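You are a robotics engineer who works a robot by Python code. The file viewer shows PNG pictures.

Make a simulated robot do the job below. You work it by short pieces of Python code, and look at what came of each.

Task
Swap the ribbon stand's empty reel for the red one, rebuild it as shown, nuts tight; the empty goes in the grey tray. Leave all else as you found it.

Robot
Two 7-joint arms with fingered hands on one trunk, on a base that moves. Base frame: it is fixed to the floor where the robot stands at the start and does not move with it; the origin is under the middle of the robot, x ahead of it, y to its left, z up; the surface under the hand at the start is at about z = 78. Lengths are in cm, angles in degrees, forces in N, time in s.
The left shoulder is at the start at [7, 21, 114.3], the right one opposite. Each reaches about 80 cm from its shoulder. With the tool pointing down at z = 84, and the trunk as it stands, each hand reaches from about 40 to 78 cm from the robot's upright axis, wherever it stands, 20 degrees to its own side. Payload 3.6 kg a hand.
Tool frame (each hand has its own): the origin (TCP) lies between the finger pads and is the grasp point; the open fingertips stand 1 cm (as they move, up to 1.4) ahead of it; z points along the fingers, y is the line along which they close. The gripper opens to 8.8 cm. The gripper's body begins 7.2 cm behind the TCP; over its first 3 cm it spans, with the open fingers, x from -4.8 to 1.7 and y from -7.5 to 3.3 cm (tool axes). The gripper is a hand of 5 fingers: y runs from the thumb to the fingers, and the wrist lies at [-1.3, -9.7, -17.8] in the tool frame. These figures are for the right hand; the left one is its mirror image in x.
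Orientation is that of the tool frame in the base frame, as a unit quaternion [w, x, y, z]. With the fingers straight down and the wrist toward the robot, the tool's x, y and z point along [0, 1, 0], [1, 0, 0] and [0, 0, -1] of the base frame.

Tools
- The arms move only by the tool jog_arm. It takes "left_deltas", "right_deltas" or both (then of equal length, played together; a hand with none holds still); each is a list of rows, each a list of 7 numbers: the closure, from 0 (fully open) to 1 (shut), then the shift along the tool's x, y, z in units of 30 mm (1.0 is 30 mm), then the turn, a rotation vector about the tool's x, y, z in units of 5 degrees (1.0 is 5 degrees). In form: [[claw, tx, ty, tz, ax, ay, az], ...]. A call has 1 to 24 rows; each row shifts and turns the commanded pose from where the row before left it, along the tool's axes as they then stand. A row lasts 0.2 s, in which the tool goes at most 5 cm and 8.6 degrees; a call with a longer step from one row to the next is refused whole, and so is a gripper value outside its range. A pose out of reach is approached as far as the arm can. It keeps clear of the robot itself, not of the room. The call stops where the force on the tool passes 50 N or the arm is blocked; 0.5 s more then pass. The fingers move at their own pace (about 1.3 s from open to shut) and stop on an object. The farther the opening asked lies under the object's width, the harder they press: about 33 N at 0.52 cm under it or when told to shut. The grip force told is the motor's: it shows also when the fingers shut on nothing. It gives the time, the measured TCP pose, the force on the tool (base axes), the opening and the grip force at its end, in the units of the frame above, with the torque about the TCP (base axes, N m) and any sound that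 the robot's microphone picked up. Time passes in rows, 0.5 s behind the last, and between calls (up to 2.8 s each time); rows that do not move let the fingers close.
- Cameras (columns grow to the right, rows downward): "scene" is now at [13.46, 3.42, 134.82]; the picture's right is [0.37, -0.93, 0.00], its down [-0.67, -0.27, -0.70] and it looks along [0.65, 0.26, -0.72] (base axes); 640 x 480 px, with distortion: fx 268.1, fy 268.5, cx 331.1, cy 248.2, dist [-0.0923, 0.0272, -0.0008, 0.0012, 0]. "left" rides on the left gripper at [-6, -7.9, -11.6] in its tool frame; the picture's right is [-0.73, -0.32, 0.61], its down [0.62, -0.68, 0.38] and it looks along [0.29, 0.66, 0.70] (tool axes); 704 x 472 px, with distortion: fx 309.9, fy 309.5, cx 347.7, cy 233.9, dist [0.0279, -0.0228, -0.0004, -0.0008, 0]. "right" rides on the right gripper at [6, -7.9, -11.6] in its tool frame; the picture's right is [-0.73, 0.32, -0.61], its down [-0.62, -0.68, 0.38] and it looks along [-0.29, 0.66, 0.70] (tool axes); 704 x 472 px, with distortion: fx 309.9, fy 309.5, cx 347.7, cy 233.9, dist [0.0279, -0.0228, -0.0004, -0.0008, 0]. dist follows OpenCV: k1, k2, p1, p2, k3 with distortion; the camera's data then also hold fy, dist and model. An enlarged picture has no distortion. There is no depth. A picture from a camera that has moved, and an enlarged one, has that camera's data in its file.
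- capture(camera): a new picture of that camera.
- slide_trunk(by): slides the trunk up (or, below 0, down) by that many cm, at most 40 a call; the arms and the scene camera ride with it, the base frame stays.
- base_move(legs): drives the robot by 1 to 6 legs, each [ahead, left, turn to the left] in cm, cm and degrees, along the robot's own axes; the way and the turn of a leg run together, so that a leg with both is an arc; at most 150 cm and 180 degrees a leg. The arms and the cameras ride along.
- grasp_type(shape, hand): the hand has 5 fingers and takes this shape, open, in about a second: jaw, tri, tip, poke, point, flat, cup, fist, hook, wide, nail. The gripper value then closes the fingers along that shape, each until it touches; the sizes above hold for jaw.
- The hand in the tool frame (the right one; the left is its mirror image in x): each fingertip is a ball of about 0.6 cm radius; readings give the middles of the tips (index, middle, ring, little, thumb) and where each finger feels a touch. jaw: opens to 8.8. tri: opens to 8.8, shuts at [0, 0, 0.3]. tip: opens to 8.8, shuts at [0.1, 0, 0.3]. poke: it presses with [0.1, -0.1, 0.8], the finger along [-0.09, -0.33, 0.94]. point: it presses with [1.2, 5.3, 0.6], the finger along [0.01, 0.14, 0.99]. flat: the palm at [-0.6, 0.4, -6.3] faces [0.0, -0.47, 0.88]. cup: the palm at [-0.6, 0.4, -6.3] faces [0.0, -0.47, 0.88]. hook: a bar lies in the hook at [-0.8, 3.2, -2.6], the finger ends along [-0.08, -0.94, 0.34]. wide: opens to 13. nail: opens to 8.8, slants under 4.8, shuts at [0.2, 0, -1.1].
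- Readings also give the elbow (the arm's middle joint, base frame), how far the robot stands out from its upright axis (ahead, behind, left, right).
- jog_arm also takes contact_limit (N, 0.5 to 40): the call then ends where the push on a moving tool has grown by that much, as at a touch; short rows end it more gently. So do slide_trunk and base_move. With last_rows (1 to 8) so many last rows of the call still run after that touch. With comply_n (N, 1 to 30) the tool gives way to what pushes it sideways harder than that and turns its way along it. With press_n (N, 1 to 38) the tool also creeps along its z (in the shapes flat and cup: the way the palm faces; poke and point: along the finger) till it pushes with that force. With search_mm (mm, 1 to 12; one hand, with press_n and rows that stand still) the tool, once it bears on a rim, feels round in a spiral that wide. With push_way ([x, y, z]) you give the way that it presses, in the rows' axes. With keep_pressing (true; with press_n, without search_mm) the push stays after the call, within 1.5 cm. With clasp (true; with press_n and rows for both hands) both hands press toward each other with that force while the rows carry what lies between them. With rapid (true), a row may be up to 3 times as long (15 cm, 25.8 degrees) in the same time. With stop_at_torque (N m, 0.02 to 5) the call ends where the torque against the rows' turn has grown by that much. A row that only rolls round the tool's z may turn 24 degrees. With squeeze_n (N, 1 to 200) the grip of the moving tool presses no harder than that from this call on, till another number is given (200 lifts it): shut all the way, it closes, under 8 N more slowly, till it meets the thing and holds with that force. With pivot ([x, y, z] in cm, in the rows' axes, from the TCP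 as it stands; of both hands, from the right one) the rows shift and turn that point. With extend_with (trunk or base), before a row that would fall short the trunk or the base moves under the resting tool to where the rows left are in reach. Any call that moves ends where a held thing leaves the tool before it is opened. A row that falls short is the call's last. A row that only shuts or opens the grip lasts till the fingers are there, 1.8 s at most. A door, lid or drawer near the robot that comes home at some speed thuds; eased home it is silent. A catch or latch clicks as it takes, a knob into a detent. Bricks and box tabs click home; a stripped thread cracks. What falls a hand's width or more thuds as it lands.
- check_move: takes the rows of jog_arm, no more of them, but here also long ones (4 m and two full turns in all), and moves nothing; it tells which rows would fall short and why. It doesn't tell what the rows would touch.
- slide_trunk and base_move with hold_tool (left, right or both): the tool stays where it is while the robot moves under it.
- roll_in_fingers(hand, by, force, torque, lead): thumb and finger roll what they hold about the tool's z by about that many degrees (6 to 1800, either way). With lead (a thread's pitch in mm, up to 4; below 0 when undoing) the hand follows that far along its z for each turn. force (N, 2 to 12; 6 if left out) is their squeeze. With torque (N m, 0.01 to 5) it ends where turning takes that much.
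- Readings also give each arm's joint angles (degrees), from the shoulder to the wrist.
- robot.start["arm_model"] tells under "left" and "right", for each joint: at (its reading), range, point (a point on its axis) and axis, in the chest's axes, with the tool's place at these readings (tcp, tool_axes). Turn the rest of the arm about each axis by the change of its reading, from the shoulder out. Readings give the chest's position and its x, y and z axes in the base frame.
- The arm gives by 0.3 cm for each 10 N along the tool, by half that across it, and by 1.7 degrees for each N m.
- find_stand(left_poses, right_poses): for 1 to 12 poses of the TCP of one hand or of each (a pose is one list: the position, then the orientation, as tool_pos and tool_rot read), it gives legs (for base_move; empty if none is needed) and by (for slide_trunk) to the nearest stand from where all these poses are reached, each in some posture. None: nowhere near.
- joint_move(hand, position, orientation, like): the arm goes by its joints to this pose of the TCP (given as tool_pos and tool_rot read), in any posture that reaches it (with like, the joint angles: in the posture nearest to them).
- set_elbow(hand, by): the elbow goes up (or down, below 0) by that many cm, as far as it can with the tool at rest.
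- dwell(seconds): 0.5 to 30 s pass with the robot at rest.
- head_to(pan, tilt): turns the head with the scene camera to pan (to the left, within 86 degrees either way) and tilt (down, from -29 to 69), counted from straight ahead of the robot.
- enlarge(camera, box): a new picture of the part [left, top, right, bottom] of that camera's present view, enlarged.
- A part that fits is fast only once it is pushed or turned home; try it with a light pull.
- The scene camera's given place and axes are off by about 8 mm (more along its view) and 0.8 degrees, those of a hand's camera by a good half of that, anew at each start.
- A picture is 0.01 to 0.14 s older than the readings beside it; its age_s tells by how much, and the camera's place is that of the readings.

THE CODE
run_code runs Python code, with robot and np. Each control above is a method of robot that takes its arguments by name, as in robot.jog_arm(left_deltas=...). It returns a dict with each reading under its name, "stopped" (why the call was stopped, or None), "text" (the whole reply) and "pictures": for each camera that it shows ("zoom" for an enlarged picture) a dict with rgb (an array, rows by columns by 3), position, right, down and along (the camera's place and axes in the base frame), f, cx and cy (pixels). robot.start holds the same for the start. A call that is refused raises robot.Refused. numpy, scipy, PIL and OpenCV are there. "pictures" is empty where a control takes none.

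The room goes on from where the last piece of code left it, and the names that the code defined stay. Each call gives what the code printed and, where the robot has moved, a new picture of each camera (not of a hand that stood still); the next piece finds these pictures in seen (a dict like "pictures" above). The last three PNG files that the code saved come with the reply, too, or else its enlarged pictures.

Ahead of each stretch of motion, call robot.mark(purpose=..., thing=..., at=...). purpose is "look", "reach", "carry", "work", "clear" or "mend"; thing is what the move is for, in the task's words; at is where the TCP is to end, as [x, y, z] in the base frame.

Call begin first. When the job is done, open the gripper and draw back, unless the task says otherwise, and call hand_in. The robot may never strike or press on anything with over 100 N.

Request:
begin()

```text
The code runs in /workdir/runs/start0.
t: 0.0
left_tool_pos: [33.82, 39.12, 105.57]
left_tool_rot: [0.0, 0.707, 0.707, 0.0]
left_wrist_force: [-0.3, 0.2, 0.1]
left_ft_torque: [0.03, -0.01, 0.0]
left_grip_width: 8.78
left_finger_force: 0.0
left_shape: jaw
left_fingertips: [[-0.49, 4.87, 0.23], [0.88, 4.98, 0.29], [2.37, 4.99, -0.01], [3.65, 4.71, -1.59], [-0.01, -5.02, 0.1]]
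left_joint angles: [-65.1, 69.4, 92.6, 137.3, 86.4, -80.9, 27.0]
left_elbow: [-0.6, 50.77, 110.88]
right_tool_pos: [56.59, -5.04, 101.91]
right_tool_rot: [0.0, 0.707, 0.708, -0.001]
right_wrist_force: [-0.2, -0.2, 0.3]
right_ft_torque: [0.03, 0.02, -0.05]
right_grip_width: 8.75
right_finger_force: 0.1
right_shape: jaw
right_fingertips: [[0.48, 4.87, 0.2], [-1.0, 4.97, 0.34], [-2.36, 5.06, -0.07], [-3.62, 4.82, -1.57], [-0.03, -4.98, 0.12]]
right_joint angles: [98.3, 28.9, -90.6, 100.8, 62.3, -80.9, 74.3]
right_elbow: [34.95, -33.21, 118.18]
trunk travel left (down, up): [-67.9, 26.1]
robot x, y, heading: [-0.05, 0.04, 0.1]
stands out: [63.0, 26.7, 57.2, 39.1]
chest position: [0.25, 0.29, 114.37]
chest axes: [[1.0, 0.0, -0.002], [0.0, 1.0, -0.0011], [0.002, 0.0011, 1.0]]
head pan, tilt: [21.7, 45.7]
at 0 s; pictures: scene, right, left
```

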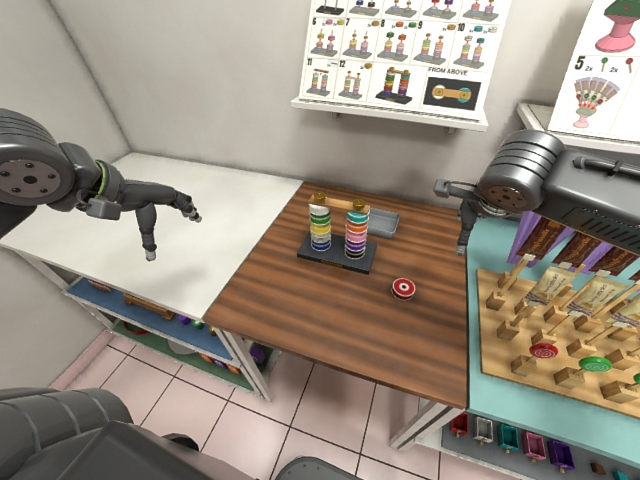

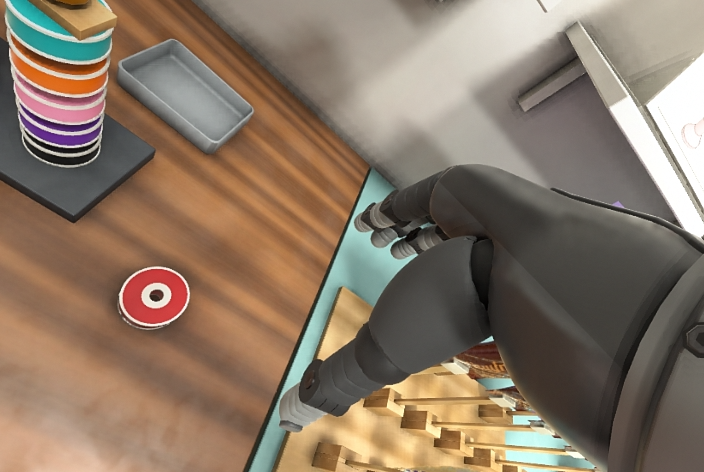

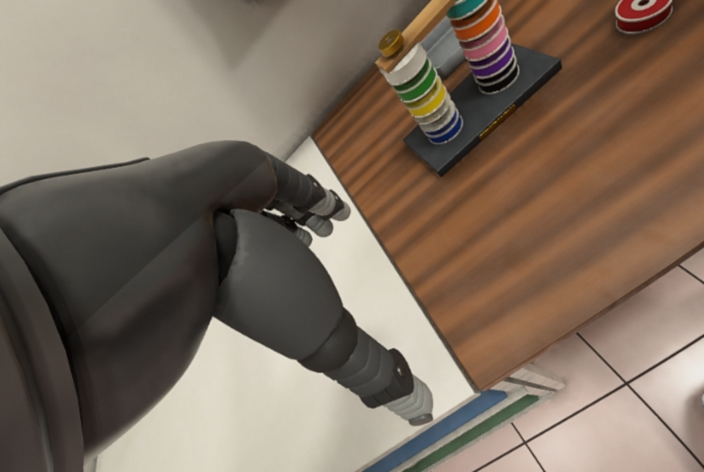

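```python
from PIL import Image
def save(p,name):
    Image.fromarray(p['rgb']).save(name)
print(robot.start.keys())
r=robot.enlarge(camera='scene',box=[285,180,425,310]); save(r['pictures']['zoom'],'a.png'); print(r['text']); print({k:v for k,v in r['pictures']['zoom'].items() if k!='rgb'}, r['pictures']['zoom']['rgb'].shape)
r=robot.enlarge(camera='scene',box=[290,0,510,130]); save(r['pictures']['zoom'],'b.png')
r=robot.enlarge(camera='left',box=[370,0,570,180]); save(r['pictures']['zoom'],'c.png')
print(robot.start['arm_model'])
```

```text
dict_keys(['stopped', 'text', 't', 'left_tool_pos', 'left_tool_rot', 'left_wrist_force', 'left_ft_torque', 'left_grip_width', 'left_finger_force', 'left_shape', 'left_fingertips', 'left_joint angles', 'left_elbow', 'right_tool_pos', 'right_tool_rot', 'right_wrist_force', 'right_ft_torque', 'right_grip_width', 'right_finger_force', 'right_shape', 'right_fingertips', 'right_joint angles', 'right_elbow', 'trunk travel left (down, up)', 'robot x, y, heading', 'stands out', 'chest position', 'chest axes', 'head pan, tilt', 'pictures', 'arm_model'])
3.64 times; it has an f, cx and cy of its own
{'position': array([ 13.46,   3.42, 134.82]), 'right': array([ 3.703e-01, -9.289e-01,  3.000e-04]), 'down': array([-0.6659, -0.2657, -0.6971]), 'along': array([ 0.6476,  0.2579, -0.717 ]), 'f': 976.2, 'cx': 230.9, 'cy': 251.7, 'age_s': 0.043} (480, 640, 3)
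{'left': {'at': [-65.13, 69.38, 92.59, 137.28, 86.38, -80.89, 27.04], 'range': [[-66.0, 170.0], [-23.0, 147.0], [-147.0, 147.0], [2.0, 144.0], [-164.0, 164.0], [-81.0, 81.0], [-172.0, 172.0]], 'point': [[6.77, 14.1, 0.04], [6.77, 20.9, 0.05], [3.83, 29.51, -1.31], [-0.61, 50.64, -3.21], [7.95, 49.05, 1.2], [23.72, 40.15, 9.21], [27.05, 40.15, 4.83]], 'axis': [[0.0, -1.0, -0.0011], [0.4224, 0.001, -0.9064], [0.3192, -0.9361, 0.1477], [0.4603, 0.0169, -0.8876], [-0.7965, 0.4494, -0.4045], [-0.3623, -0.8903, -0.2759], [-0.6042, -0.0011, 0.7969]], 'slides': [False, False, False, False, False, False, False], 'tcp': [33.46, 38.91, -8.54], 'tool_axes': [[0.0, 1.0, 0.0014], [1.0, 0.0, 0.0029], [0.0029, 0.0014, -1.0]]}, 'right': {'at': [98.33, 28.86, -90.62, 100.8, 62.32, -80.89, 74.34], 'range': [[-66.0, 170.0], [-23.0, 147.0], [-147.0, 147.0], [2.0, 144.0], [-164.0, 164.0], [-81.0, 81.0], [-172.0, 172.0]], 'point': [[6.77, -14.37, 0.01], [6.77, -21.16, 0.0], [14.74, -25.6, 1.18], [34.74, -33.42, 4.11], [40.35, -25.47, 4.85], [46.45, -6.64, 5.56], [49.77, -6.64, 1.18]], 'axis': [[0.0, -1.0, -0.0011], [0.1469, 0.0011, -0.9891], [0.8663, -0.4828, 0.1281], [-0.1417, 0.0084, 0.9899], [0.3082, 0.9506, 0.0361], [0.7673, -0.2708, 0.5814], [0.6041, 0.0009, -0.7969]], 'slides': [False, False, False, False, False, False, False], 'tcp': [56.19, -5.36, -12.19], 'tool_axes': [[0.0002, 1.0, 0.0013], [1.0, -0.0002, 0.0029], [0.0029, 0.0013, -1.0]]}}
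at 0 s; pictures: a.png, b.png, c.png
```

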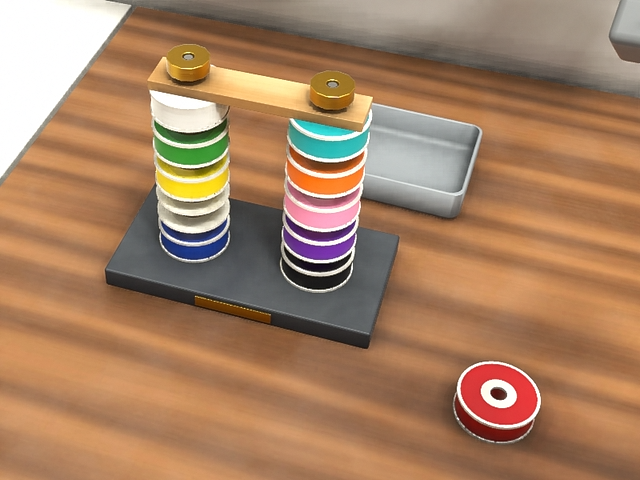

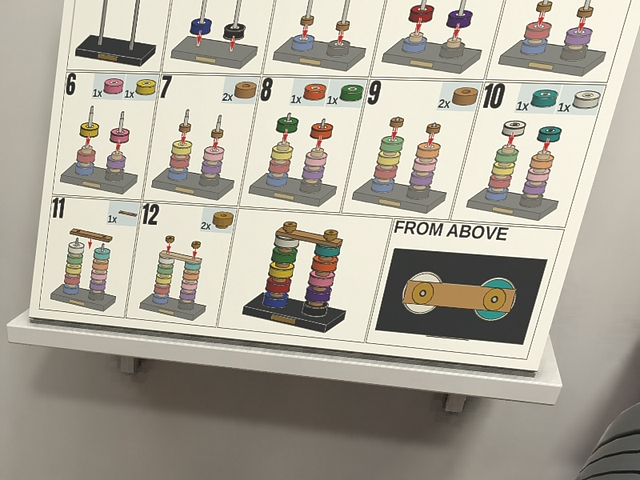

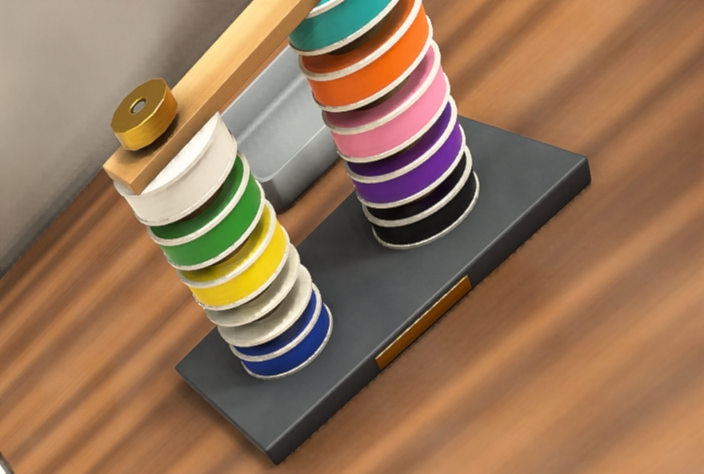

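```python
S0=robot.start['pictures']
robot.mark(purpose='look',thing='instruction sheet',at=[56.59,-5.04,101.91])
r=robot.head_to(pan=10,tilt=22)
print(r['text'])
p=robot.capture(camera='scene')['pictures']['scene']
save(p,'a.png')
```

```text
t: 1.3
left_tool_pos: [33.8, 39.14, 105.58]
left_tool_rot: [0.0, 0.707, 0.707, 0.0]
left_wrist_force: [-0.8, -0.3, 0.5]
left_ft_torque: [0.03, 0.0, 0.02]
left_grip_width: 8.78
left_finger_force: 0.1
left_shape: jaw
left_fingertips: [[-0.49, 4.87, 0.23], [0.88, 4.98, 0.29], [2.37, 4.99, -0.01], [3.65, 4.71, -1.59], [-0.01, -5.02, 0.1]]
left_joint angles: [-65.1, 69.4, 92.6, 137.2, 86.5, -81.0, 27.0]
left_elbow: [-0.6, 50.77, 110.88]
right_tool_pos: [56.6, -5.05, 101.91]
right_tool_rot: [0.0, 0.707, 0.708, -0.001]
right_wrist_force: [0.0, 0.3, -0.7]
right_ft_torque: [0.05, 0.01, 0.01]
right_grip_width: 8.75
right_finger_force: 0.0
right_shape: jaw
right_fingertips: [[0.48, 4.87, 0.2], [-1.0, 4.97, 0.34], [-2.36, 5.06, -0.07], [-3.62, 4.82, -1.57], [-0.03, -4.98, 0.12]]
right_joint angles: [98.3, 28.8, -90.6, 100.7, 62.4, -81.0, 74.3]
right_elbow: [34.95, -33.21, 118.18]
trunk travel left (down, up): [-67.9, 26.1]
robot x, y, heading: [-0.05, 0.04, 0.1]
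stands out: [63.0, 26.7, 57.2, 39.1]
chest position: [0.25, 0.29, 114.37]
chest axes: [[1.0, 0.0, -0.002], [0.0, 1.0, -0.0011], [0.002, 0.0011, 1.0]]
head pan, tilt: [9.9, 22.0]
at 1 s; pictures: scene, a.png
```

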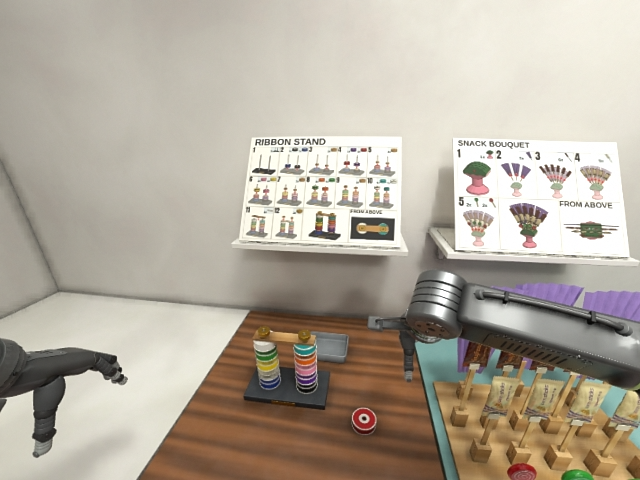

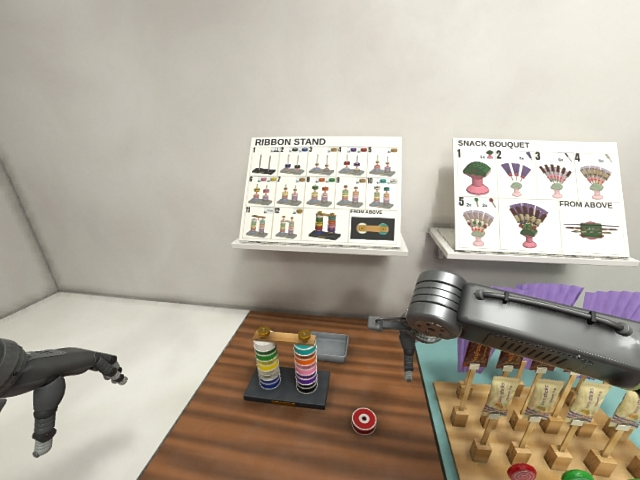

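```python
S1=p
r=robot.enlarge(camera='scene',box=[240,132,330,205]); save(r['pictures']['zoom'],'a.png')
r=robot.enlarge(camera='scene',box=[320,135,410,208]); save(r['pictures']['zoom'],'b.png')
r=robot.enlarge(camera='scene',box=[240,190,350,250]); save(r['pictures']['zoom'],'c.png')
```

```text
at 1 s; pictures: a.png, b.png, c.png
```

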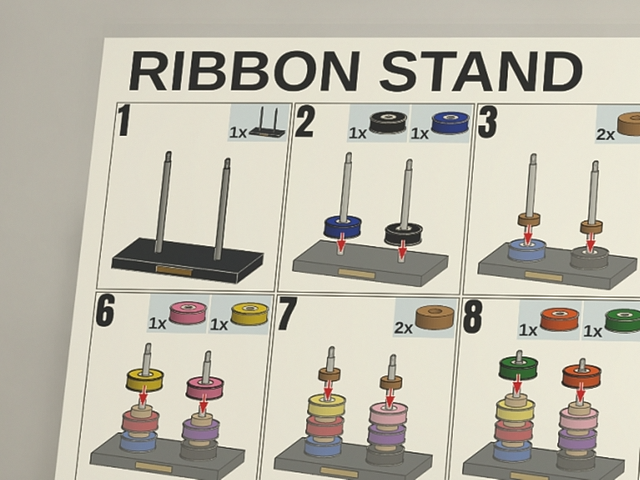

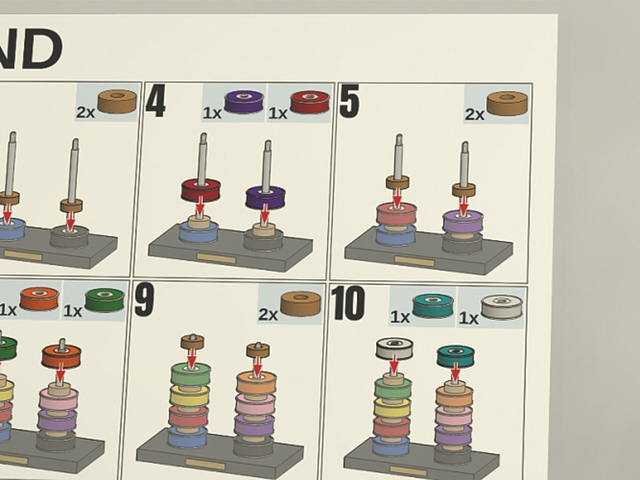

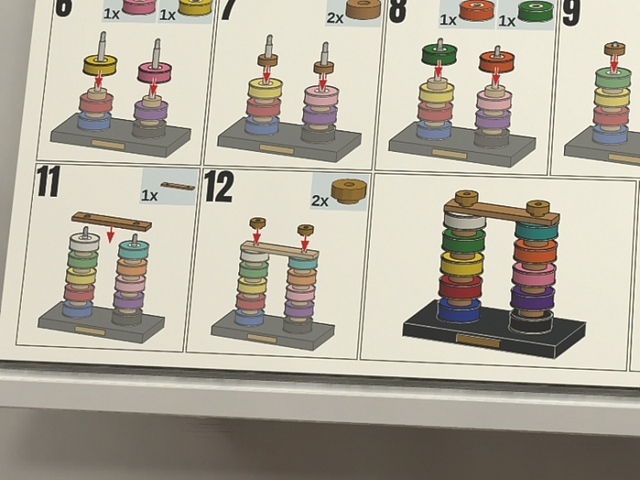

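```python
import pickle, cv2
Z={}
def zoom(cam,box,name):
    r=robot.enlarge(camera=cam,box=box); p=r['pictures']['zoom']; Z[name]=p; save(p,name+'.png'); return p
zoom('scene',[235,320,355,410],'s1')
zoom('right',[0,0,270,230],'r1')
zoom('left',[370,0,690,180],'l1')
for k in Z: print(k,{a:b for a,b in Z[k].items() if a!='rgb'})
print({c:{a:b for a,b in S0[c].items() if a!='rgb'} for c in S0})
```

```text
s1 {'position': array([ 15.39,   1.93, 138.81]), 'right': array([ 1.721e-01, -9.851e-01,  8.000e-04]), 'down': array([-0.3707, -0.0655, -0.9264]), 'along': array([ 0.9126,  0.1592, -0.3765]), 'f': 1329.4, 'cx': 508.6, 'cy': -358.3, 'age_s': 0.026}
r1 {'position': array([ 48.8 ,   0.88, 113.52]), 'right': array([ 0.325 , -0.7244,  0.608 ]), 'down': array([-0.6814, -0.6251, -0.3806]), 'along': array([ 0.6558, -0.2906, -0.6968]), 'f': 618.8, 'cx': 747.1, 'cy': 480.9, 'age_s': 0.03}
l1 {'position': array([ 26.14,  33.14, 117.17]), 'right': array([-0.3253, -0.726 , -0.6059]), 'down': array([-0.6805,  0.6246, -0.3831]), 'along': array([ 0.6566,  0.2877, -0.6972]), 'f': 658.0, 'cx': -47.2, 'cy': 534.4, 'age_s': 0.021}
{'scene': {'position': array([ 13.46,   3.42, 134.82]), 'right': array([ 3.703e-01, -9.289e-01,  3.000e-04]), 'down': array([-0.6659, -0.2657, -0.6971]), 'along': array([ 0.6476,  0.2579, -0.717 ]), 'f': 268.1, 'cx': 331.1, 'cy': 248.2, 'fy': 268.5, 'dist': array([-0.0923,  0.0272, -0.0008,  0.0012,  0.    ]), 'model': 'radial', 'age_s': 0.043}, 'right': {'position': array([ 48.78,   0.88, 113.52]), 'right': array([ 0.3244, -0.725 ,  0.6077]), 'down': array([-0.681 , -0.6248, -0.382 ]), 'along': array([ 0.6566, -0.2899, -0.6963]), 'f': 309.9, 'cx': 347.7, 'cy': 233.9, 'fy': 309.5, 'dist': array([ 0.0279, -0.0228, -0.0004, -0.0008,  0.    ]), 'model': 'radial',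 'age_s': 0.047}, 'left': {'position': array([ 26.15,  33.11, 117.15]), 'right': array([-0.3247, -0.7254, -0.607 ]), 'down': array([-0.68  ,  0.625 , -0.3832]), 'along': array([ 0.6573,  0.2884, -0.6962]), 'f': 309.9, 'cx': 347.7, 'cy': 233.9, 'fy': 309.5, 'dist': array([ 0.0279, -0.0228, -0.0004, -0.0008,  0.    ]), 'model': 'radial', 'age_s': 0.038}}
at 1 s; pictures: s1.png, r1.png, l1.png
```

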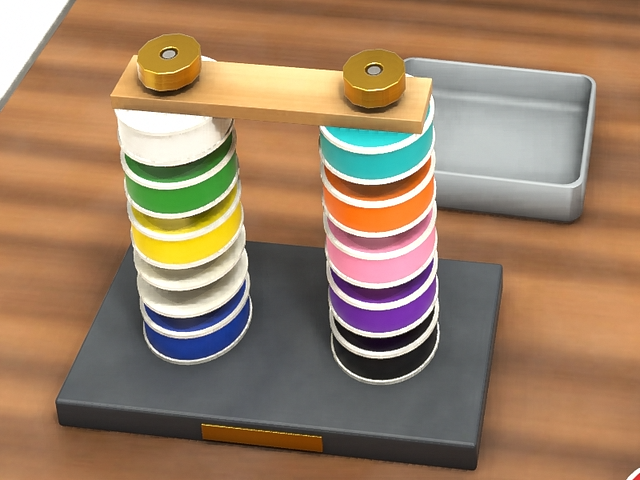

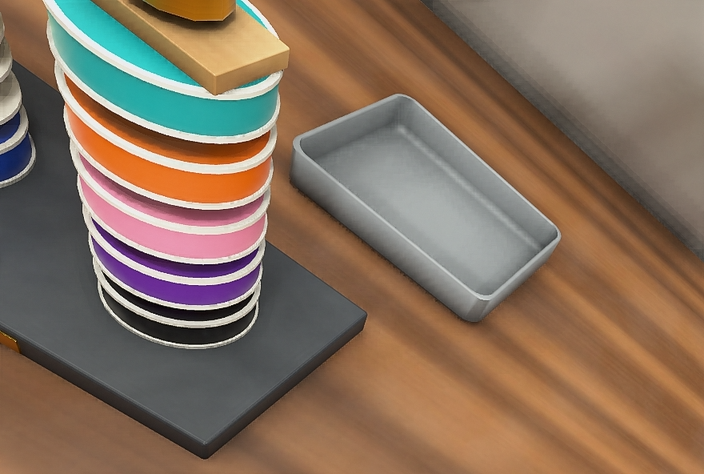

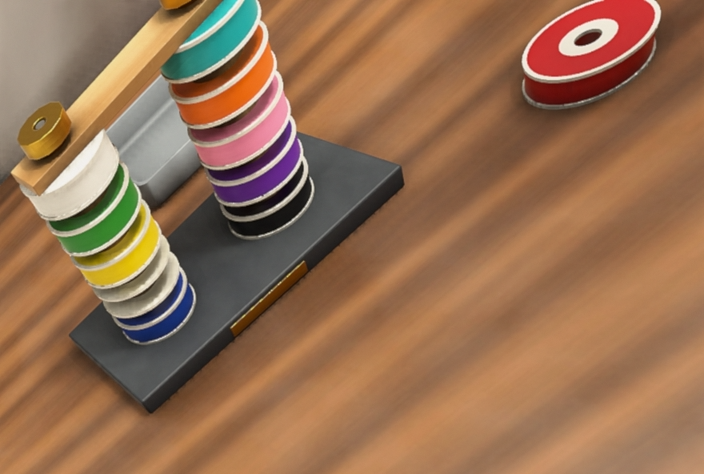

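```python
def ray(p,uv):
    u,v=uv
    if 'dist' in p and p.get('dist') is not None:
        K=np.array([[p['f'],0,p['cx']],[0,p.get('fy',p['f']),p['cy']],[0,0,1]])
        x,y=cv2.undistortPoints(np.array([[[u,v]]],float),K,np.array(p['dist']))[0,0]
    else:
        x=(u-p['cx'])/p['f']; y=(v-p['cy'])/p['f']
    d=np.array(p['along'])+x*np.array(p['right'])+y*np.array(p['down'])
    return np.array(p['position'],float),d/np.linalg.norm(d)
def proj(p,X):
    X=np.atleast_2d(X)-p['position']
    c=np.stack([X@p['right'],X@p['down'],X@p['along']],1)
    if 'dist' in p and p.get('dist') is not None:
        K=np.array([[p['f'],0,p['cx']],[0,p.get('fy',p['f']),p['cy']],[0,0,1]])
        return cv2.projectPoints(c,np.zeros(3),np.zeros(3),K,np.array(p['dist']))[0][:,0]
    return np.stack([p['cx']+p['f']*c[:,0]/c[:,2],p['cy']+p['f']*c[:,1]/c[:,2]],1)
def tri(obs):
    A=np.zeros((3,3));b=np.zeros(3);R=[]
    for p,uv in obs:
        o,d=ray(p,uv);M=np.eye(3)-np.outer(d,d);A+=M;b+=M@o;R.append((o,M))
    X=np.linalg.solve(A,b)
    return X.round(2),[round(float(np.linalg.norm(M@(X-o))),2) for o,M in R]
def onz(p,uv,z):
    o,d=ray(p,uv);return (o+d*(z-o[2])/d[2]).round(2)
s1,r1,l1=Z['s1'],Z['r1'],Z['l1']
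print('base FR top',tri([(s1,(480,444)),(r1,(205,444)),(l1,(402,166))]))
print('base FR bot',tri([(s1,(476,470)),(r1,(206,459)),(l1,(404,184))]))
print('base FL top',tri([(s1,(57,403)),(l1,(143,402))]))
print('base BR top',tri([(s1,(502,265)),(r1,(367,313))]))
print('nutL',tri([(s1,(169,53)),(l1,(40,123))]))
print('bar FR top',tri([(s1,(423,120)),(r1,(215,77))]))
print('bar BR top',tri([(s1,(432,78)),(r1,(289,48))]))
print('bar FL top',tri([(s1,(112,96)),(l1,(34,186))]))
print('red',tri([(S1,(364,418)),(S0['right'],(156,295)),(l1,(588,37)),(S0['scene'],(403.5,286.5))]))
print('tray FR',tri([(s1,(577,186)),(r1,(483,298))]))
print('tray BR',tri([(s1,(593,77)),(r1,(560,235))]))
zoom('right',[100,250,210,345],'r2')
zoom('scene',[340,400,390,440],'s2')
zoom('left',[365,10,435,80],'l2')
```

```text
base FR top (array([59.17, 10.82, 80.62]), [0.95, 0.88, 0.36])
base FR bot (array([59.14, 10.88, 79.07]), [1.08, 0.87, 0.45])
base FL top (array([56.4 , 30.9 , 81.87]), [0.61, 0.61])
base BR top (array([72.83, 12.72, 76.42]), [0.68, 0.68])
nutL (array([61.96, 26.11, 98.26]), [0.35, 0.35])
bar FR top (array([63.81, 14.56, 94.87]), [0.62, 0.62])
bar BR top (array([66.56, 14.68, 95.08]), [0.66, 0.66])
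bar FL top (array([60.35, 28.33, 96.84]), [0.37, 0.37])
red (array([57.18,  1.34, 80.65]), [0.81, 0.99, 0.6, 0.39])
tray FR (array([79.24,  9.13, 76.9 ]), [0.73, 0.73])
tray BR (array([85.07,  8.57, 80.66]), [0.71, 0.71])
at 1 s; pictures: r2.png, s2.png, l2.png
```

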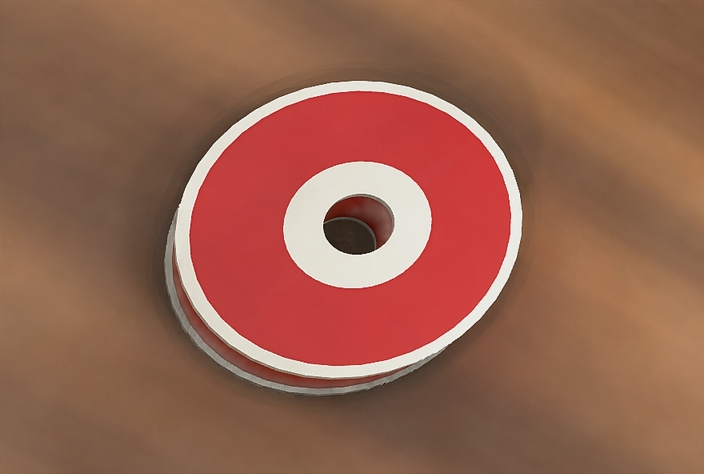

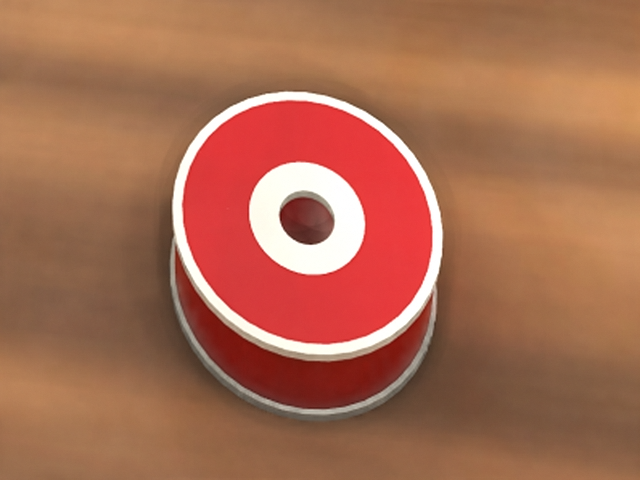

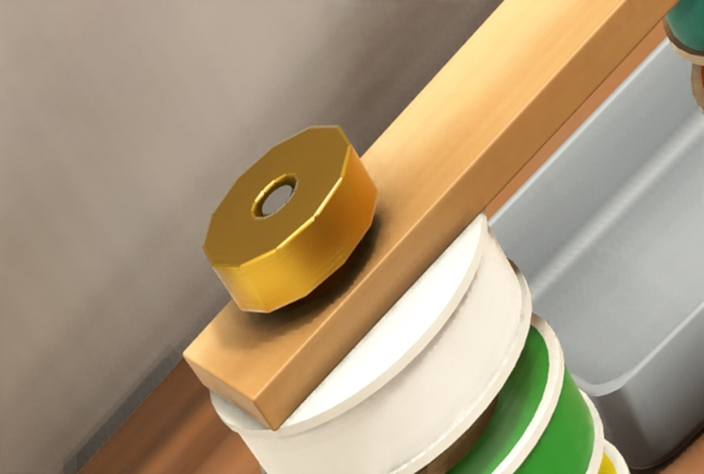

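```python
from PIL import ImageDraw
from scipy.spatial.transform import Rotation as Rot
def q2R(q): return Rot.from_quat([q[1],q[2],q[3],q[0]]).as_matrix()
def R2q(R):
    x,y,z,w=Rot.from_matrix(R).as_quat(); return [w,x,y,z]
ST=dict(robot.dwell.__self__.start) if False else None
last=dict(robot.start)
def tipsW(rd,h):
    return np.array(rd[h+'_tool_pos'])+np.array(rd[h+'_fingertips'])@q2R(rd[h+'_tool_rot']).T
def draw(p,name,pts=(),balls=(),lines=()):
    im=Image.fromarray(p['rgb']).copy(); d=ImageDraw.Draw(im)
    for X in pts:
        u,v=proj(p,X)[0]; d.line([u-5,v,u+5,v],fill=(255,0,0)); d.line([u,v-5,u,v+5],fill=(255,0,0))
    for X,r in balls:
        X=np.array(X); n=X-p['position']; n/=np.linalg.norm(n); a=np.cross(n,[0.3,0.2,1]); a/=np.linalg.norm(a); b=np.cross(n,a)
        t=np.linspace(0,2*np.pi,40); uv=proj(p,X+r*(np.outer(np.cos(t),a)+np.outer(np.sin(t),b))); d.line([tuple(x) for x in uv],fill=(0,255,0))
    for L in lines:
        uv=proj(p,np.array(L)); d.line([tuple(x) for x in uv],fill=(255,0,255))
    im.save(name)
p=zoom('left',[250,150,400,260],'l3'); draw(p,'l3.png',balls=[(X,0.6) for X in tipsW(last,'left')])
p=zoom('left',[340,340,480,440],'l4'); draw(p,'l4.png',balls=[(X,0.6) for X in tipsW(last,'left')])
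p=zoom('scene',[0,330,170,470],'s3'); draw(p,'s3.png',balls=[(X,0.6) for X in tipsW(last,'left')])
```

```text
at 1 s; pictures: l3.png, l4.png, s3.png
```

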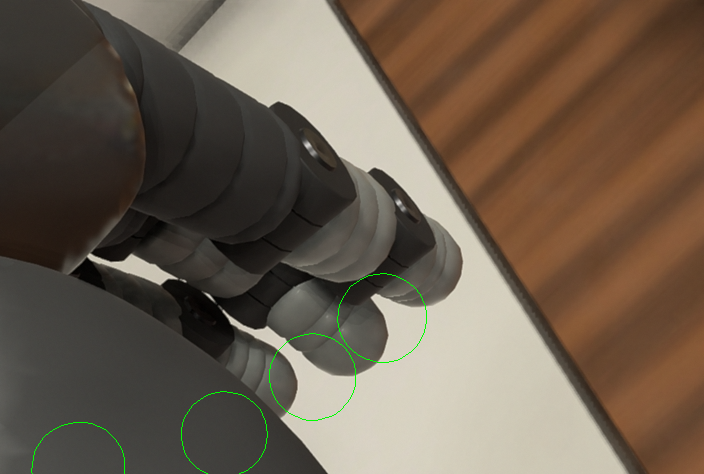

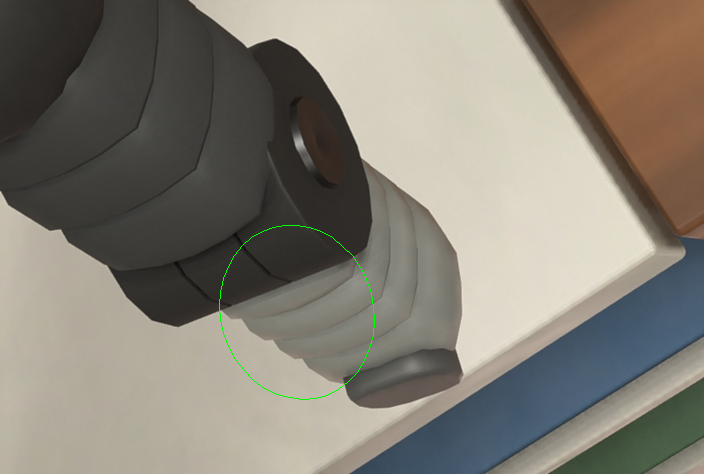

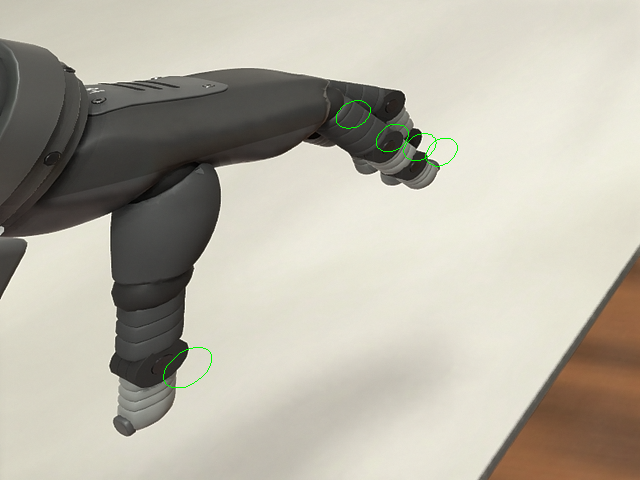

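```python
p=zoom('right',[330,170,480,280],'r3'); draw(p,'r3.png',balls=[(X,0.6) for X in tipsW(last,'right')])
p=zoom('right',[230,345,370,445],'r4'); draw(p,'r4.png',balls=[(X,0.6) for X in tipsW(last,'right')])
p=zoom('scene',[360,310,460,390],'s4'); draw(p,'s4.png',balls=[(X,0.6) for X in tipsW(last,'right')])
for k in ['l3','l4','r3','r4','s3','s4']: print(k,Z[k]['f'],Z[k]['cx'],Z[k]['cy'])
```

```text
l3 1335.8 449.0 360.9
l4 1478.9 56.1 -504.6
r3 1334.7 106.0 274.9
r4 1477.6 577.6 -527.2
s3 822.9 1108.5 -261.7
s4 1498.6 -137.1 -347.4
at 1 s; pictures: r3.png, r4.png, s4.png
```

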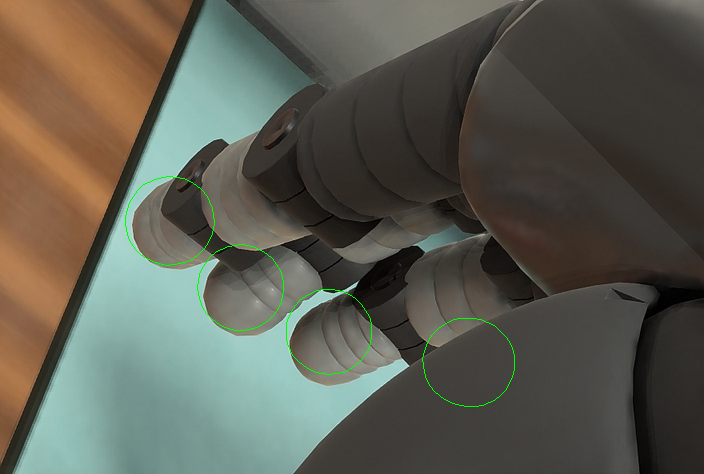

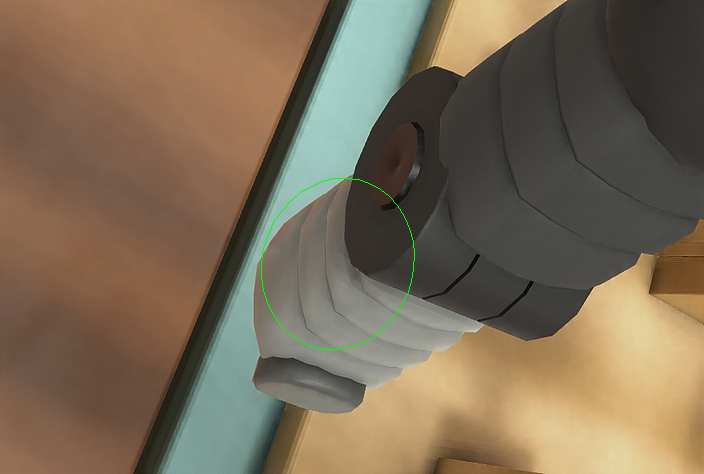

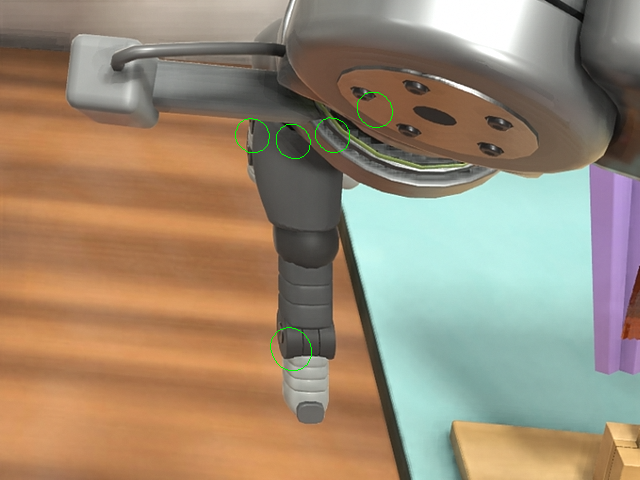

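```python
from scipy.optimize import least_squares
CAL={c:np.zeros(6) for c in ['scene','left','right']}
def cor(p,cam,cal=None):
    c=(CAL[cam] if cal is None else cal)
    R=np.stack([p['right'],p['down'],p['along']],1)
    U,_,Vt=np.linalg.svd(R); R=U@Vt
    R2=R@Rot.from_rotvec(np.radians(c[:3])).as_matrix()
    q=dict(p); q['position']=p['position']+R@c[3:]; q['right'],q['down'],q['along']=R2.T
    return q
class BA:
    def __init__(s): s.P={}; s.O=[]; s.X=[]
    def par(s,n,v,sig=None,prior=None):
        v=np.atleast_1d(np.array(v,float)); s.P[n]=dict(v=v.copy(),p=v.copy() if prior is None else np.array(prior,float),sig=None if sig is None else np.broadcast_to(np.array(sig,float),v.shape))
    def ob(s,p,cam,uv,fn,sig=0.05,name=''):
        s.O.append((p,cam,np.array(uv,float),fn,sig,name))
    def unpack(s,x):
        d={};i=0
        for n,e in s.P.items(): k=len(e['v']); d[n]=x[i:i+k]; i+=k
        return d
    def obres(s,d):
        out=[];cache={}
        for p,cam,uv,fn,sig,name in s.O:
            if id(p) not in cache: cache[id(p)]=cor(p,cam,d[cam])
            q=cache[id(p)]; X=fn(d); dep=(X-q['position'])@q['along']
            out.append((proj(q,X)[0]-uv)*dep/q['f'])
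        return out
    def res(s,x):
        d=s.unpack(x); r=[e/o[4] for e,o in zip(s.obres(d),s.O)]
        for n,e in s.P.items():
            if e['sig'] is not None: r.append((d[n]-e['p'])/e['sig'])
        for f in s.X: r.append(np.atleast_1d(f(d)))
        return np.concatenate(r)
    def solve(s,verbose=True,thr=2.0):
        x0=np.concatenate([e['v'] for e in s.P.values()])
        o=least_squares(s.res,x0,loss='soft_l1',f_scale=2.0)
        d=s.unpack(o.x); sd=s.unpack(np.sqrt(np.diag(np.linalg.pinv(o.jac.T@o.jac))))
        for n in s.P: s.P[n]['v']=d[n].copy()
        for c in CAL: CAL[c]=d[c].copy()
        s.d=d; s.sd=sd
        if verbose:
            for n in s.P: print(n,d[n].round(2),'+-',sd[n].round(2))
        for e,ob in zip(s.obres(d),s.O):
            if np.linalg.norm(e)>thr*ob[4]: print('  res',ob[5],ob[1],ob[2],e.round(2))
        print('cost',o.cost,len(o.fun))
        return d
B=BA()
B.par('scene',np.zeros(6),[.7,.7,.7,.7,.7,1.0]); B.par('left',np.zeros(6),[.4,.4,.4,.4,.4,.6]); B.par('right',np.zeros(6),[.4,.4,.4,.4,.4,.6])
B.par('st',[63,21,15]); B.par('zt',[78],0.7)
B.par('base',[20,11,1.5]); B.par('posts',[10]); B.par('bar',[14,2.5,0.8,17]); B.par('nutz',[18.5]); B.par('lab',[6,0.2,1.3])
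B.par('red',[57,1.3,1.9])
def stand(d,f,l,z):  # f away from the robot, l to the left, z above the table
    a=np.radians(d['st'][2]); return np.array([d['st'][0]+f*np.cos(a)-l*np.sin(a),d['st'][1]+f*np.sin(a)+l*np.cos(a),d['zt'][0]+z])
def basec(f,l,t): return lambda d: stand(d,f*d['base'][1]/2,l*d['base'][0]/2,t*d['base'][2])
def barc(f,l,t): return lambda d: stand(d,f*d['bar'][1]/2,l*d['bar'][0]/2,d['bar'][3]-(1-t)*d['bar'][2])
def nutc(l): return lambda d: stand(d,0,l*d['posts'][0]/2,d['nutz'][0])
def labc(l,t): return lambda d: stand(d,-d['base'][1]/2-0.03,l*d['lab'][0]/2,d['lab'][1+t])
redc=lambda d: np.array([d['red'][0],d['red'][1],d['zt'][0]+d['red'][2]])
s0=dict(position=np.array([13.46,3.42,134.82]),right=np.array([3.703e-01,-9.289e-01,3e-4]),down=np.array([-0.6659,-0.2657,-0.6971]),along=np.array([0.6476,0.2579,-0.717]),f=976.2,cx=230.9,cy=251.7)
for p,c,uv,fn,n in [
 (s1,'scene',(480,444),basec(-1,-1,1),'bFRt'),(r1,'right',(205,445),basec(-1,-1,1),'bFRt'),(l1,'left',(402,166),basec(-1,-1,1),'bFRt'),(s0,'scene',(370,325),basec(-1,-1,1),'bFRt'),
 (s1,'scene',(476,470),basec(-1,-1,0),'bFRb'),(r1,'right',(206,459),basec(-1,-1,0),'bFRb'),(l1,'left',(404,184),basec(-1,-1,0),'bFRb'),(s0,'scene',(368,348),basec(-1,-1,0),'bFRb'),
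 (s1,'scene',(56,402),basec(-1,1,1),'bFLt'),(l1,'left',(143,402),basec(-1,1,1),'bFLt'),(s0,'scene',(106,266),basec(-1,1,1),'bFLt'),
 (s1,'scene',(58,425),basec(-1,1,0),'bFLb'),(l1,'left',(151,414),basec(-1,1,0),'bFLb'),(s0,'scene',(107,284),basec(-1,1,0),'bFLb'),
 (s1,'scene',(503,264),basec(1,-1,1),'bBRt'),(r1,'right',(368,313),basec(1,-1,1),'bBRt'),(s0,'scene',(399,235),basec(1,-1,1),'bBRt'),
 (l1,'left',(69,335),basec(1,1,1),'bBLt')]: B.ob(p,c,uv,fn,0.12,n)
l2,r2,s2=Z['l2'],Z['r2'],Z['s2']
for p,c,uv,fn,n in [
 (s1,'scene',(423,120),barc(-1,-1,1),'barFRt'),(r1,'right',(215,77),barc(-1,-1,1),'barFRt'),(s0,'scene',(363,120),barc(-1,-1,1),'barFRt'),
 (s1,'scene',(432,78),barc(1,-1,1),'barBRt'),(r1,'right',(289,48),barc(1,-1,1),'barBRt'),(s0,'scene',(372,96),barc(1,-1,1),'barBRt'),
 (s1,'scene',(422,133),barc(-1,-1,0),'barFRb'),(r1,'right',(215,95),barc(-1,-1,0),'barFRb'),(r1,'right',(288,67),barc(1,-1,0),'barBRb'),
 (s1,'scene',(111,96),barc(-1,1,1),'barFLt'),(l2,'left',(254,402),barc(-1,1,1),'barFLt'),(s0,'scene',(148,80),barc(-1,1,1),'barFLt'),
 (s1,'scene',(112,108),barc(-1,1,0),'barFLb'),(l2,'left',(275,430),barc(-1,1,0),'barFLb'),
 (s1,'scene',(133,55),barc(1,1,1),'barBLt'),(l2,'left',(182,353),barc(1,1,1),'barBLt'),
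 (s1,'scene',(169,52),nutc(1),'nutL'),(l2,'left',(274,195),nutc(1),'nutL'),(s0,'scene',(188,56),nutc(1),'nutL'),
 (s1,'scene',(374,69),nutc(-1),'nutR'),(s0,'scene',(332,84),nutc(-1),'nutR'),
 (s2,'scene',(307,217),redc,'red'),(r2,'right',(358.5,224),redc,'red'),(l1,'left',(588,37.5),redc,'red'),(s0,'scene',(498.5,393),redc,'red'),
 ]: B.ob(p,c,uv,fn,0.06,n)
# table corners
B.par('tBL',[85,38]);B.par('tFL',[37,35]);B.par('tBR',[85,-12])
tc=lambda n: (lambda d: np.r_[d[n],d['zt'][0]])
for p,c,uv,n in [(S0['scene'],'scene',(304,180.5),'tBL'),(S1,'scene',(250,310),'tBL'),(S0['left'],'left',(311,135),'tBL'),(S0['scene'],'scene',(201,319),'tFL'),(Z['l4'],'left',(680,236),'tFL'),(S0['right'],'right',(371,167),'tBR')]:
    B.ob(p,c,uv,tc(n),0.35,n)
# hand landmarks (right-hand tool frame)
def hl(n,rd,h):
    R=q2R(rd[h+'_tool_rot']);t=np.array(rd[h+'_tool_pos']);m=np.array([-1 if h=='left' else 1,1,1])
    return lambda d: t+R@(d[n]*m)
B.par('nail',[0,-5.5,0.6],1);B.par('tpin',[0.7,-5,-1.4],1);B.par('ipin1',[1,5,-1],1);B.par('ipin2',[1,4.5,-3],1)
B.par('bi',[0.485,4.87,0.215],0.1);B.par('bm',[-0.94,4.98,0.31],0.1);B.par('br',[-2.365,5.02,-0.04],0.1);B.par('bt',[-0.01,-5,0.11],0.15)
for k,c,h,uv,n,sg in [('r4','right','right',(309,385),'nail',.04),('l4','left','left',(404,378),'nail',.04),('s4','scene','right',(311,412),'nail',.08),('s3','scene','left',(124,425),'nail',.1),
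  ('r4','right','right',(398,163),'tpin',.04),('l4','left','left',(320,142),'tpin',.04),('s3','scene','left',(165,365),'tpin',.2),
  ('r3','right','right',(190,176),'ipin1',.05),('l3','left','left',(405,206),'ipin1',.05),('r3','right','right',(283,127),'ipin2',.05),('l3','left','left',(318,149),'ipin2',.05),
  ('r3','right','right',(176,225),'bi',.07),('l3','left','left',(418,261),'bi',.07),('r3','right','right',(248,291),'bm',.07),('l3','left','left',(343,332),'bm',.07),
  ('r3','right','right',(333,343),'br',.07),('l3','left','left',(254,385),'br',.07),('r4','right','right',(330,280),'bt',.1),('l4','left','left',(384,278),'bt',.1),
  ('s4','scene','right',(305,395),'bt',.2),('s3','scene','left',(148,405),'bt',.25),('s3','scene','left',(420,175),'bi',.25)]:
    B.ob(Z[k],c,uv,hl(n,last,h),sg,n)
del B.P['lab']
d=B.solve()
print(nutc(1)(d),nutc(-1)(d))
```

```text
scene [ 0.78 -0.08 -0.07 -0.03  0.03  1.05] +- [0.19 0.14 0.05 0.15 0.18 0.09]
left [-0.17 -0.38 -0.31 -0.4   0.62  0.75] +- [0.19 0.14 0.12 0.07 0.08 0.16]
right [-0.03  0.07 -0.21 -0.11 -0.1   0.19] +- [0.24 0.18 0.2  0.08 0.1  0.17]
st [65.04 22.11  3.7 ] +- [0.22 0.07 0.15]
zt [78.22] +- [0.28]
base [20.83 10.76  1.69] +- [0.1 0.1 0.1]
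posts [9.95] +- [0.06]
bar [14.92  2.94  0.73 17.24] +- [0.06 0.05 0.04 0.11]
nutz [18.73] +- [0.12]
red [58.32  1.74  1.88] +- [0.21 0.08 0.13]
tBL [96.89 48.37] +- [0.53 0.32]
tFL [32.3 44.2] +- [0.27 0.31]
tBR [100.15 -12.03] +- [0.8  0.44]
nail [-0.12 -5.65  0.2 ] +- [0.09 0.11 0.16]
tpin [ 0.78 -4.5  -1.48] +- [0.2  0.16 0.39]
ipin1 [ 1.06  4.73 -0.77] +- [0.24 0.63 0.54]
ipin2 [ 1.19  4.09 -2.76] +- [0.25 0.65 0.48]
bi [0.5  4.89 0.2 ] +- [0.06 0.08 0.08]
bm [-0.95  4.98  0.31] +- [0.06 0.08 0.08]
br [-2.35  5.01 -0.02] +- [0.07 0.08 0.08]
bt [ 0.05 -5.01  0.17] +- [0.09 0.1  0.13]
  res bFRt scene [370. 325.] [0.02 0.58]
cost 23.56923912977007 185
[64.72183146 27.07850929 96.95505624] [65.36361708 17.14446771 96.95505624]
at 1 s; pictures: none, as the robot has not moved
```

```python
def circ(c,r,n=60):
    t=np.linspace(0,2*np.pi,n); return np.array(c)+r*np.stack([np.cos(t),np.sin(t),0*t],1)
def fitcirc(p,uvs,z):
    P=np.array([ (lambda o,d:o+d*(z-o[2])/d[2])(*ray(p,uv)) for uv in uvs])[:,:2]
    A=np.c_[2*P,np.ones(len(P))]; s=np.linalg.lstsq(A,(P**2).sum(1),rcond=None)[0]
    r=np.sqrt(s[2]+s[0]**2+s[1]**2); return s[:2].round(3),round(r,3),np.std(np.linalg.norm(P-s[:2],axis=1)).round(3)
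q=cor(r2,'right')
print('outer',fitcirc(q,[(360,81),(522,205),(175,245),(340,377),(470,322),(230,133)],80.1))
print('hole',fitcirc(q,[(361,194),(394,222),(323,227),(356,254)],80.1))
print('white',fitcirc(q,[(361,161),(432,220),(284,229),(354,288)],80.1))
q=cor(s2,'scene')
print('outer',fitcirc(q,[(293,91),(443,235),(173,205),(322,354)],80.1))
for z in [78.0,78.2,78.4]: print('bottom',z,fitcirc(q,[(170,265),(318,420),(437,305),(220,375),(400,385)],z))
PL=nutc(1)(d)[:2];PR=nutc(-1)(d)[:2]
p=zoom('left',[385,35,485,150],'l5'); q=cor(p,'left')
h,s=2.0,1.2; zb=78.22+1.69
L=[]
for i in range(5):
    for t in (0,h): L.append(circ([*PL,zb+i*(h+s)+t],2.75))
draw(q,'l5.png',lines=L)
q=cor(l2,'left'); draw(q,'l2o.png',lines=[circ([*PL,96.95],1.3),circ([*PL,95.95],1.3),circ([*PL,96.95],.3)])
p=zoom('scene',[245,322,290,356],'s5'); q=cor(p,'scene'); draw(q,'s5.png',lines=[circ([*PL,96.95],1.3),circ([*PL,95.95],1.3),circ([*PL,96.95],.3)])
```

```text
outer (array([58.352,  1.738]), np.float64(2.77), np.float64(0.035))
hole (array([58.344,  1.741]), np.float64(0.57), np.float64(0.003))
white (array([58.357,  1.731]), np.float64(1.198), np.float64(0.002))
outer (array([58.327,  1.748]), np.float64(2.792), np.float64(0.004))
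bottom 78.0 (array([58.456,  1.746]), np.float64(2.79), np.float64(0.032))
bottom 78.2 (array([58.316,  1.747]), np.float64(2.78), np.float64(0.032))
bottom 78.4 (array([58.177,  1.748]), np.float64(2.771), np.float64(0.032))
at 1 s; pictures: l5.png, l2o.png, s5.png
```

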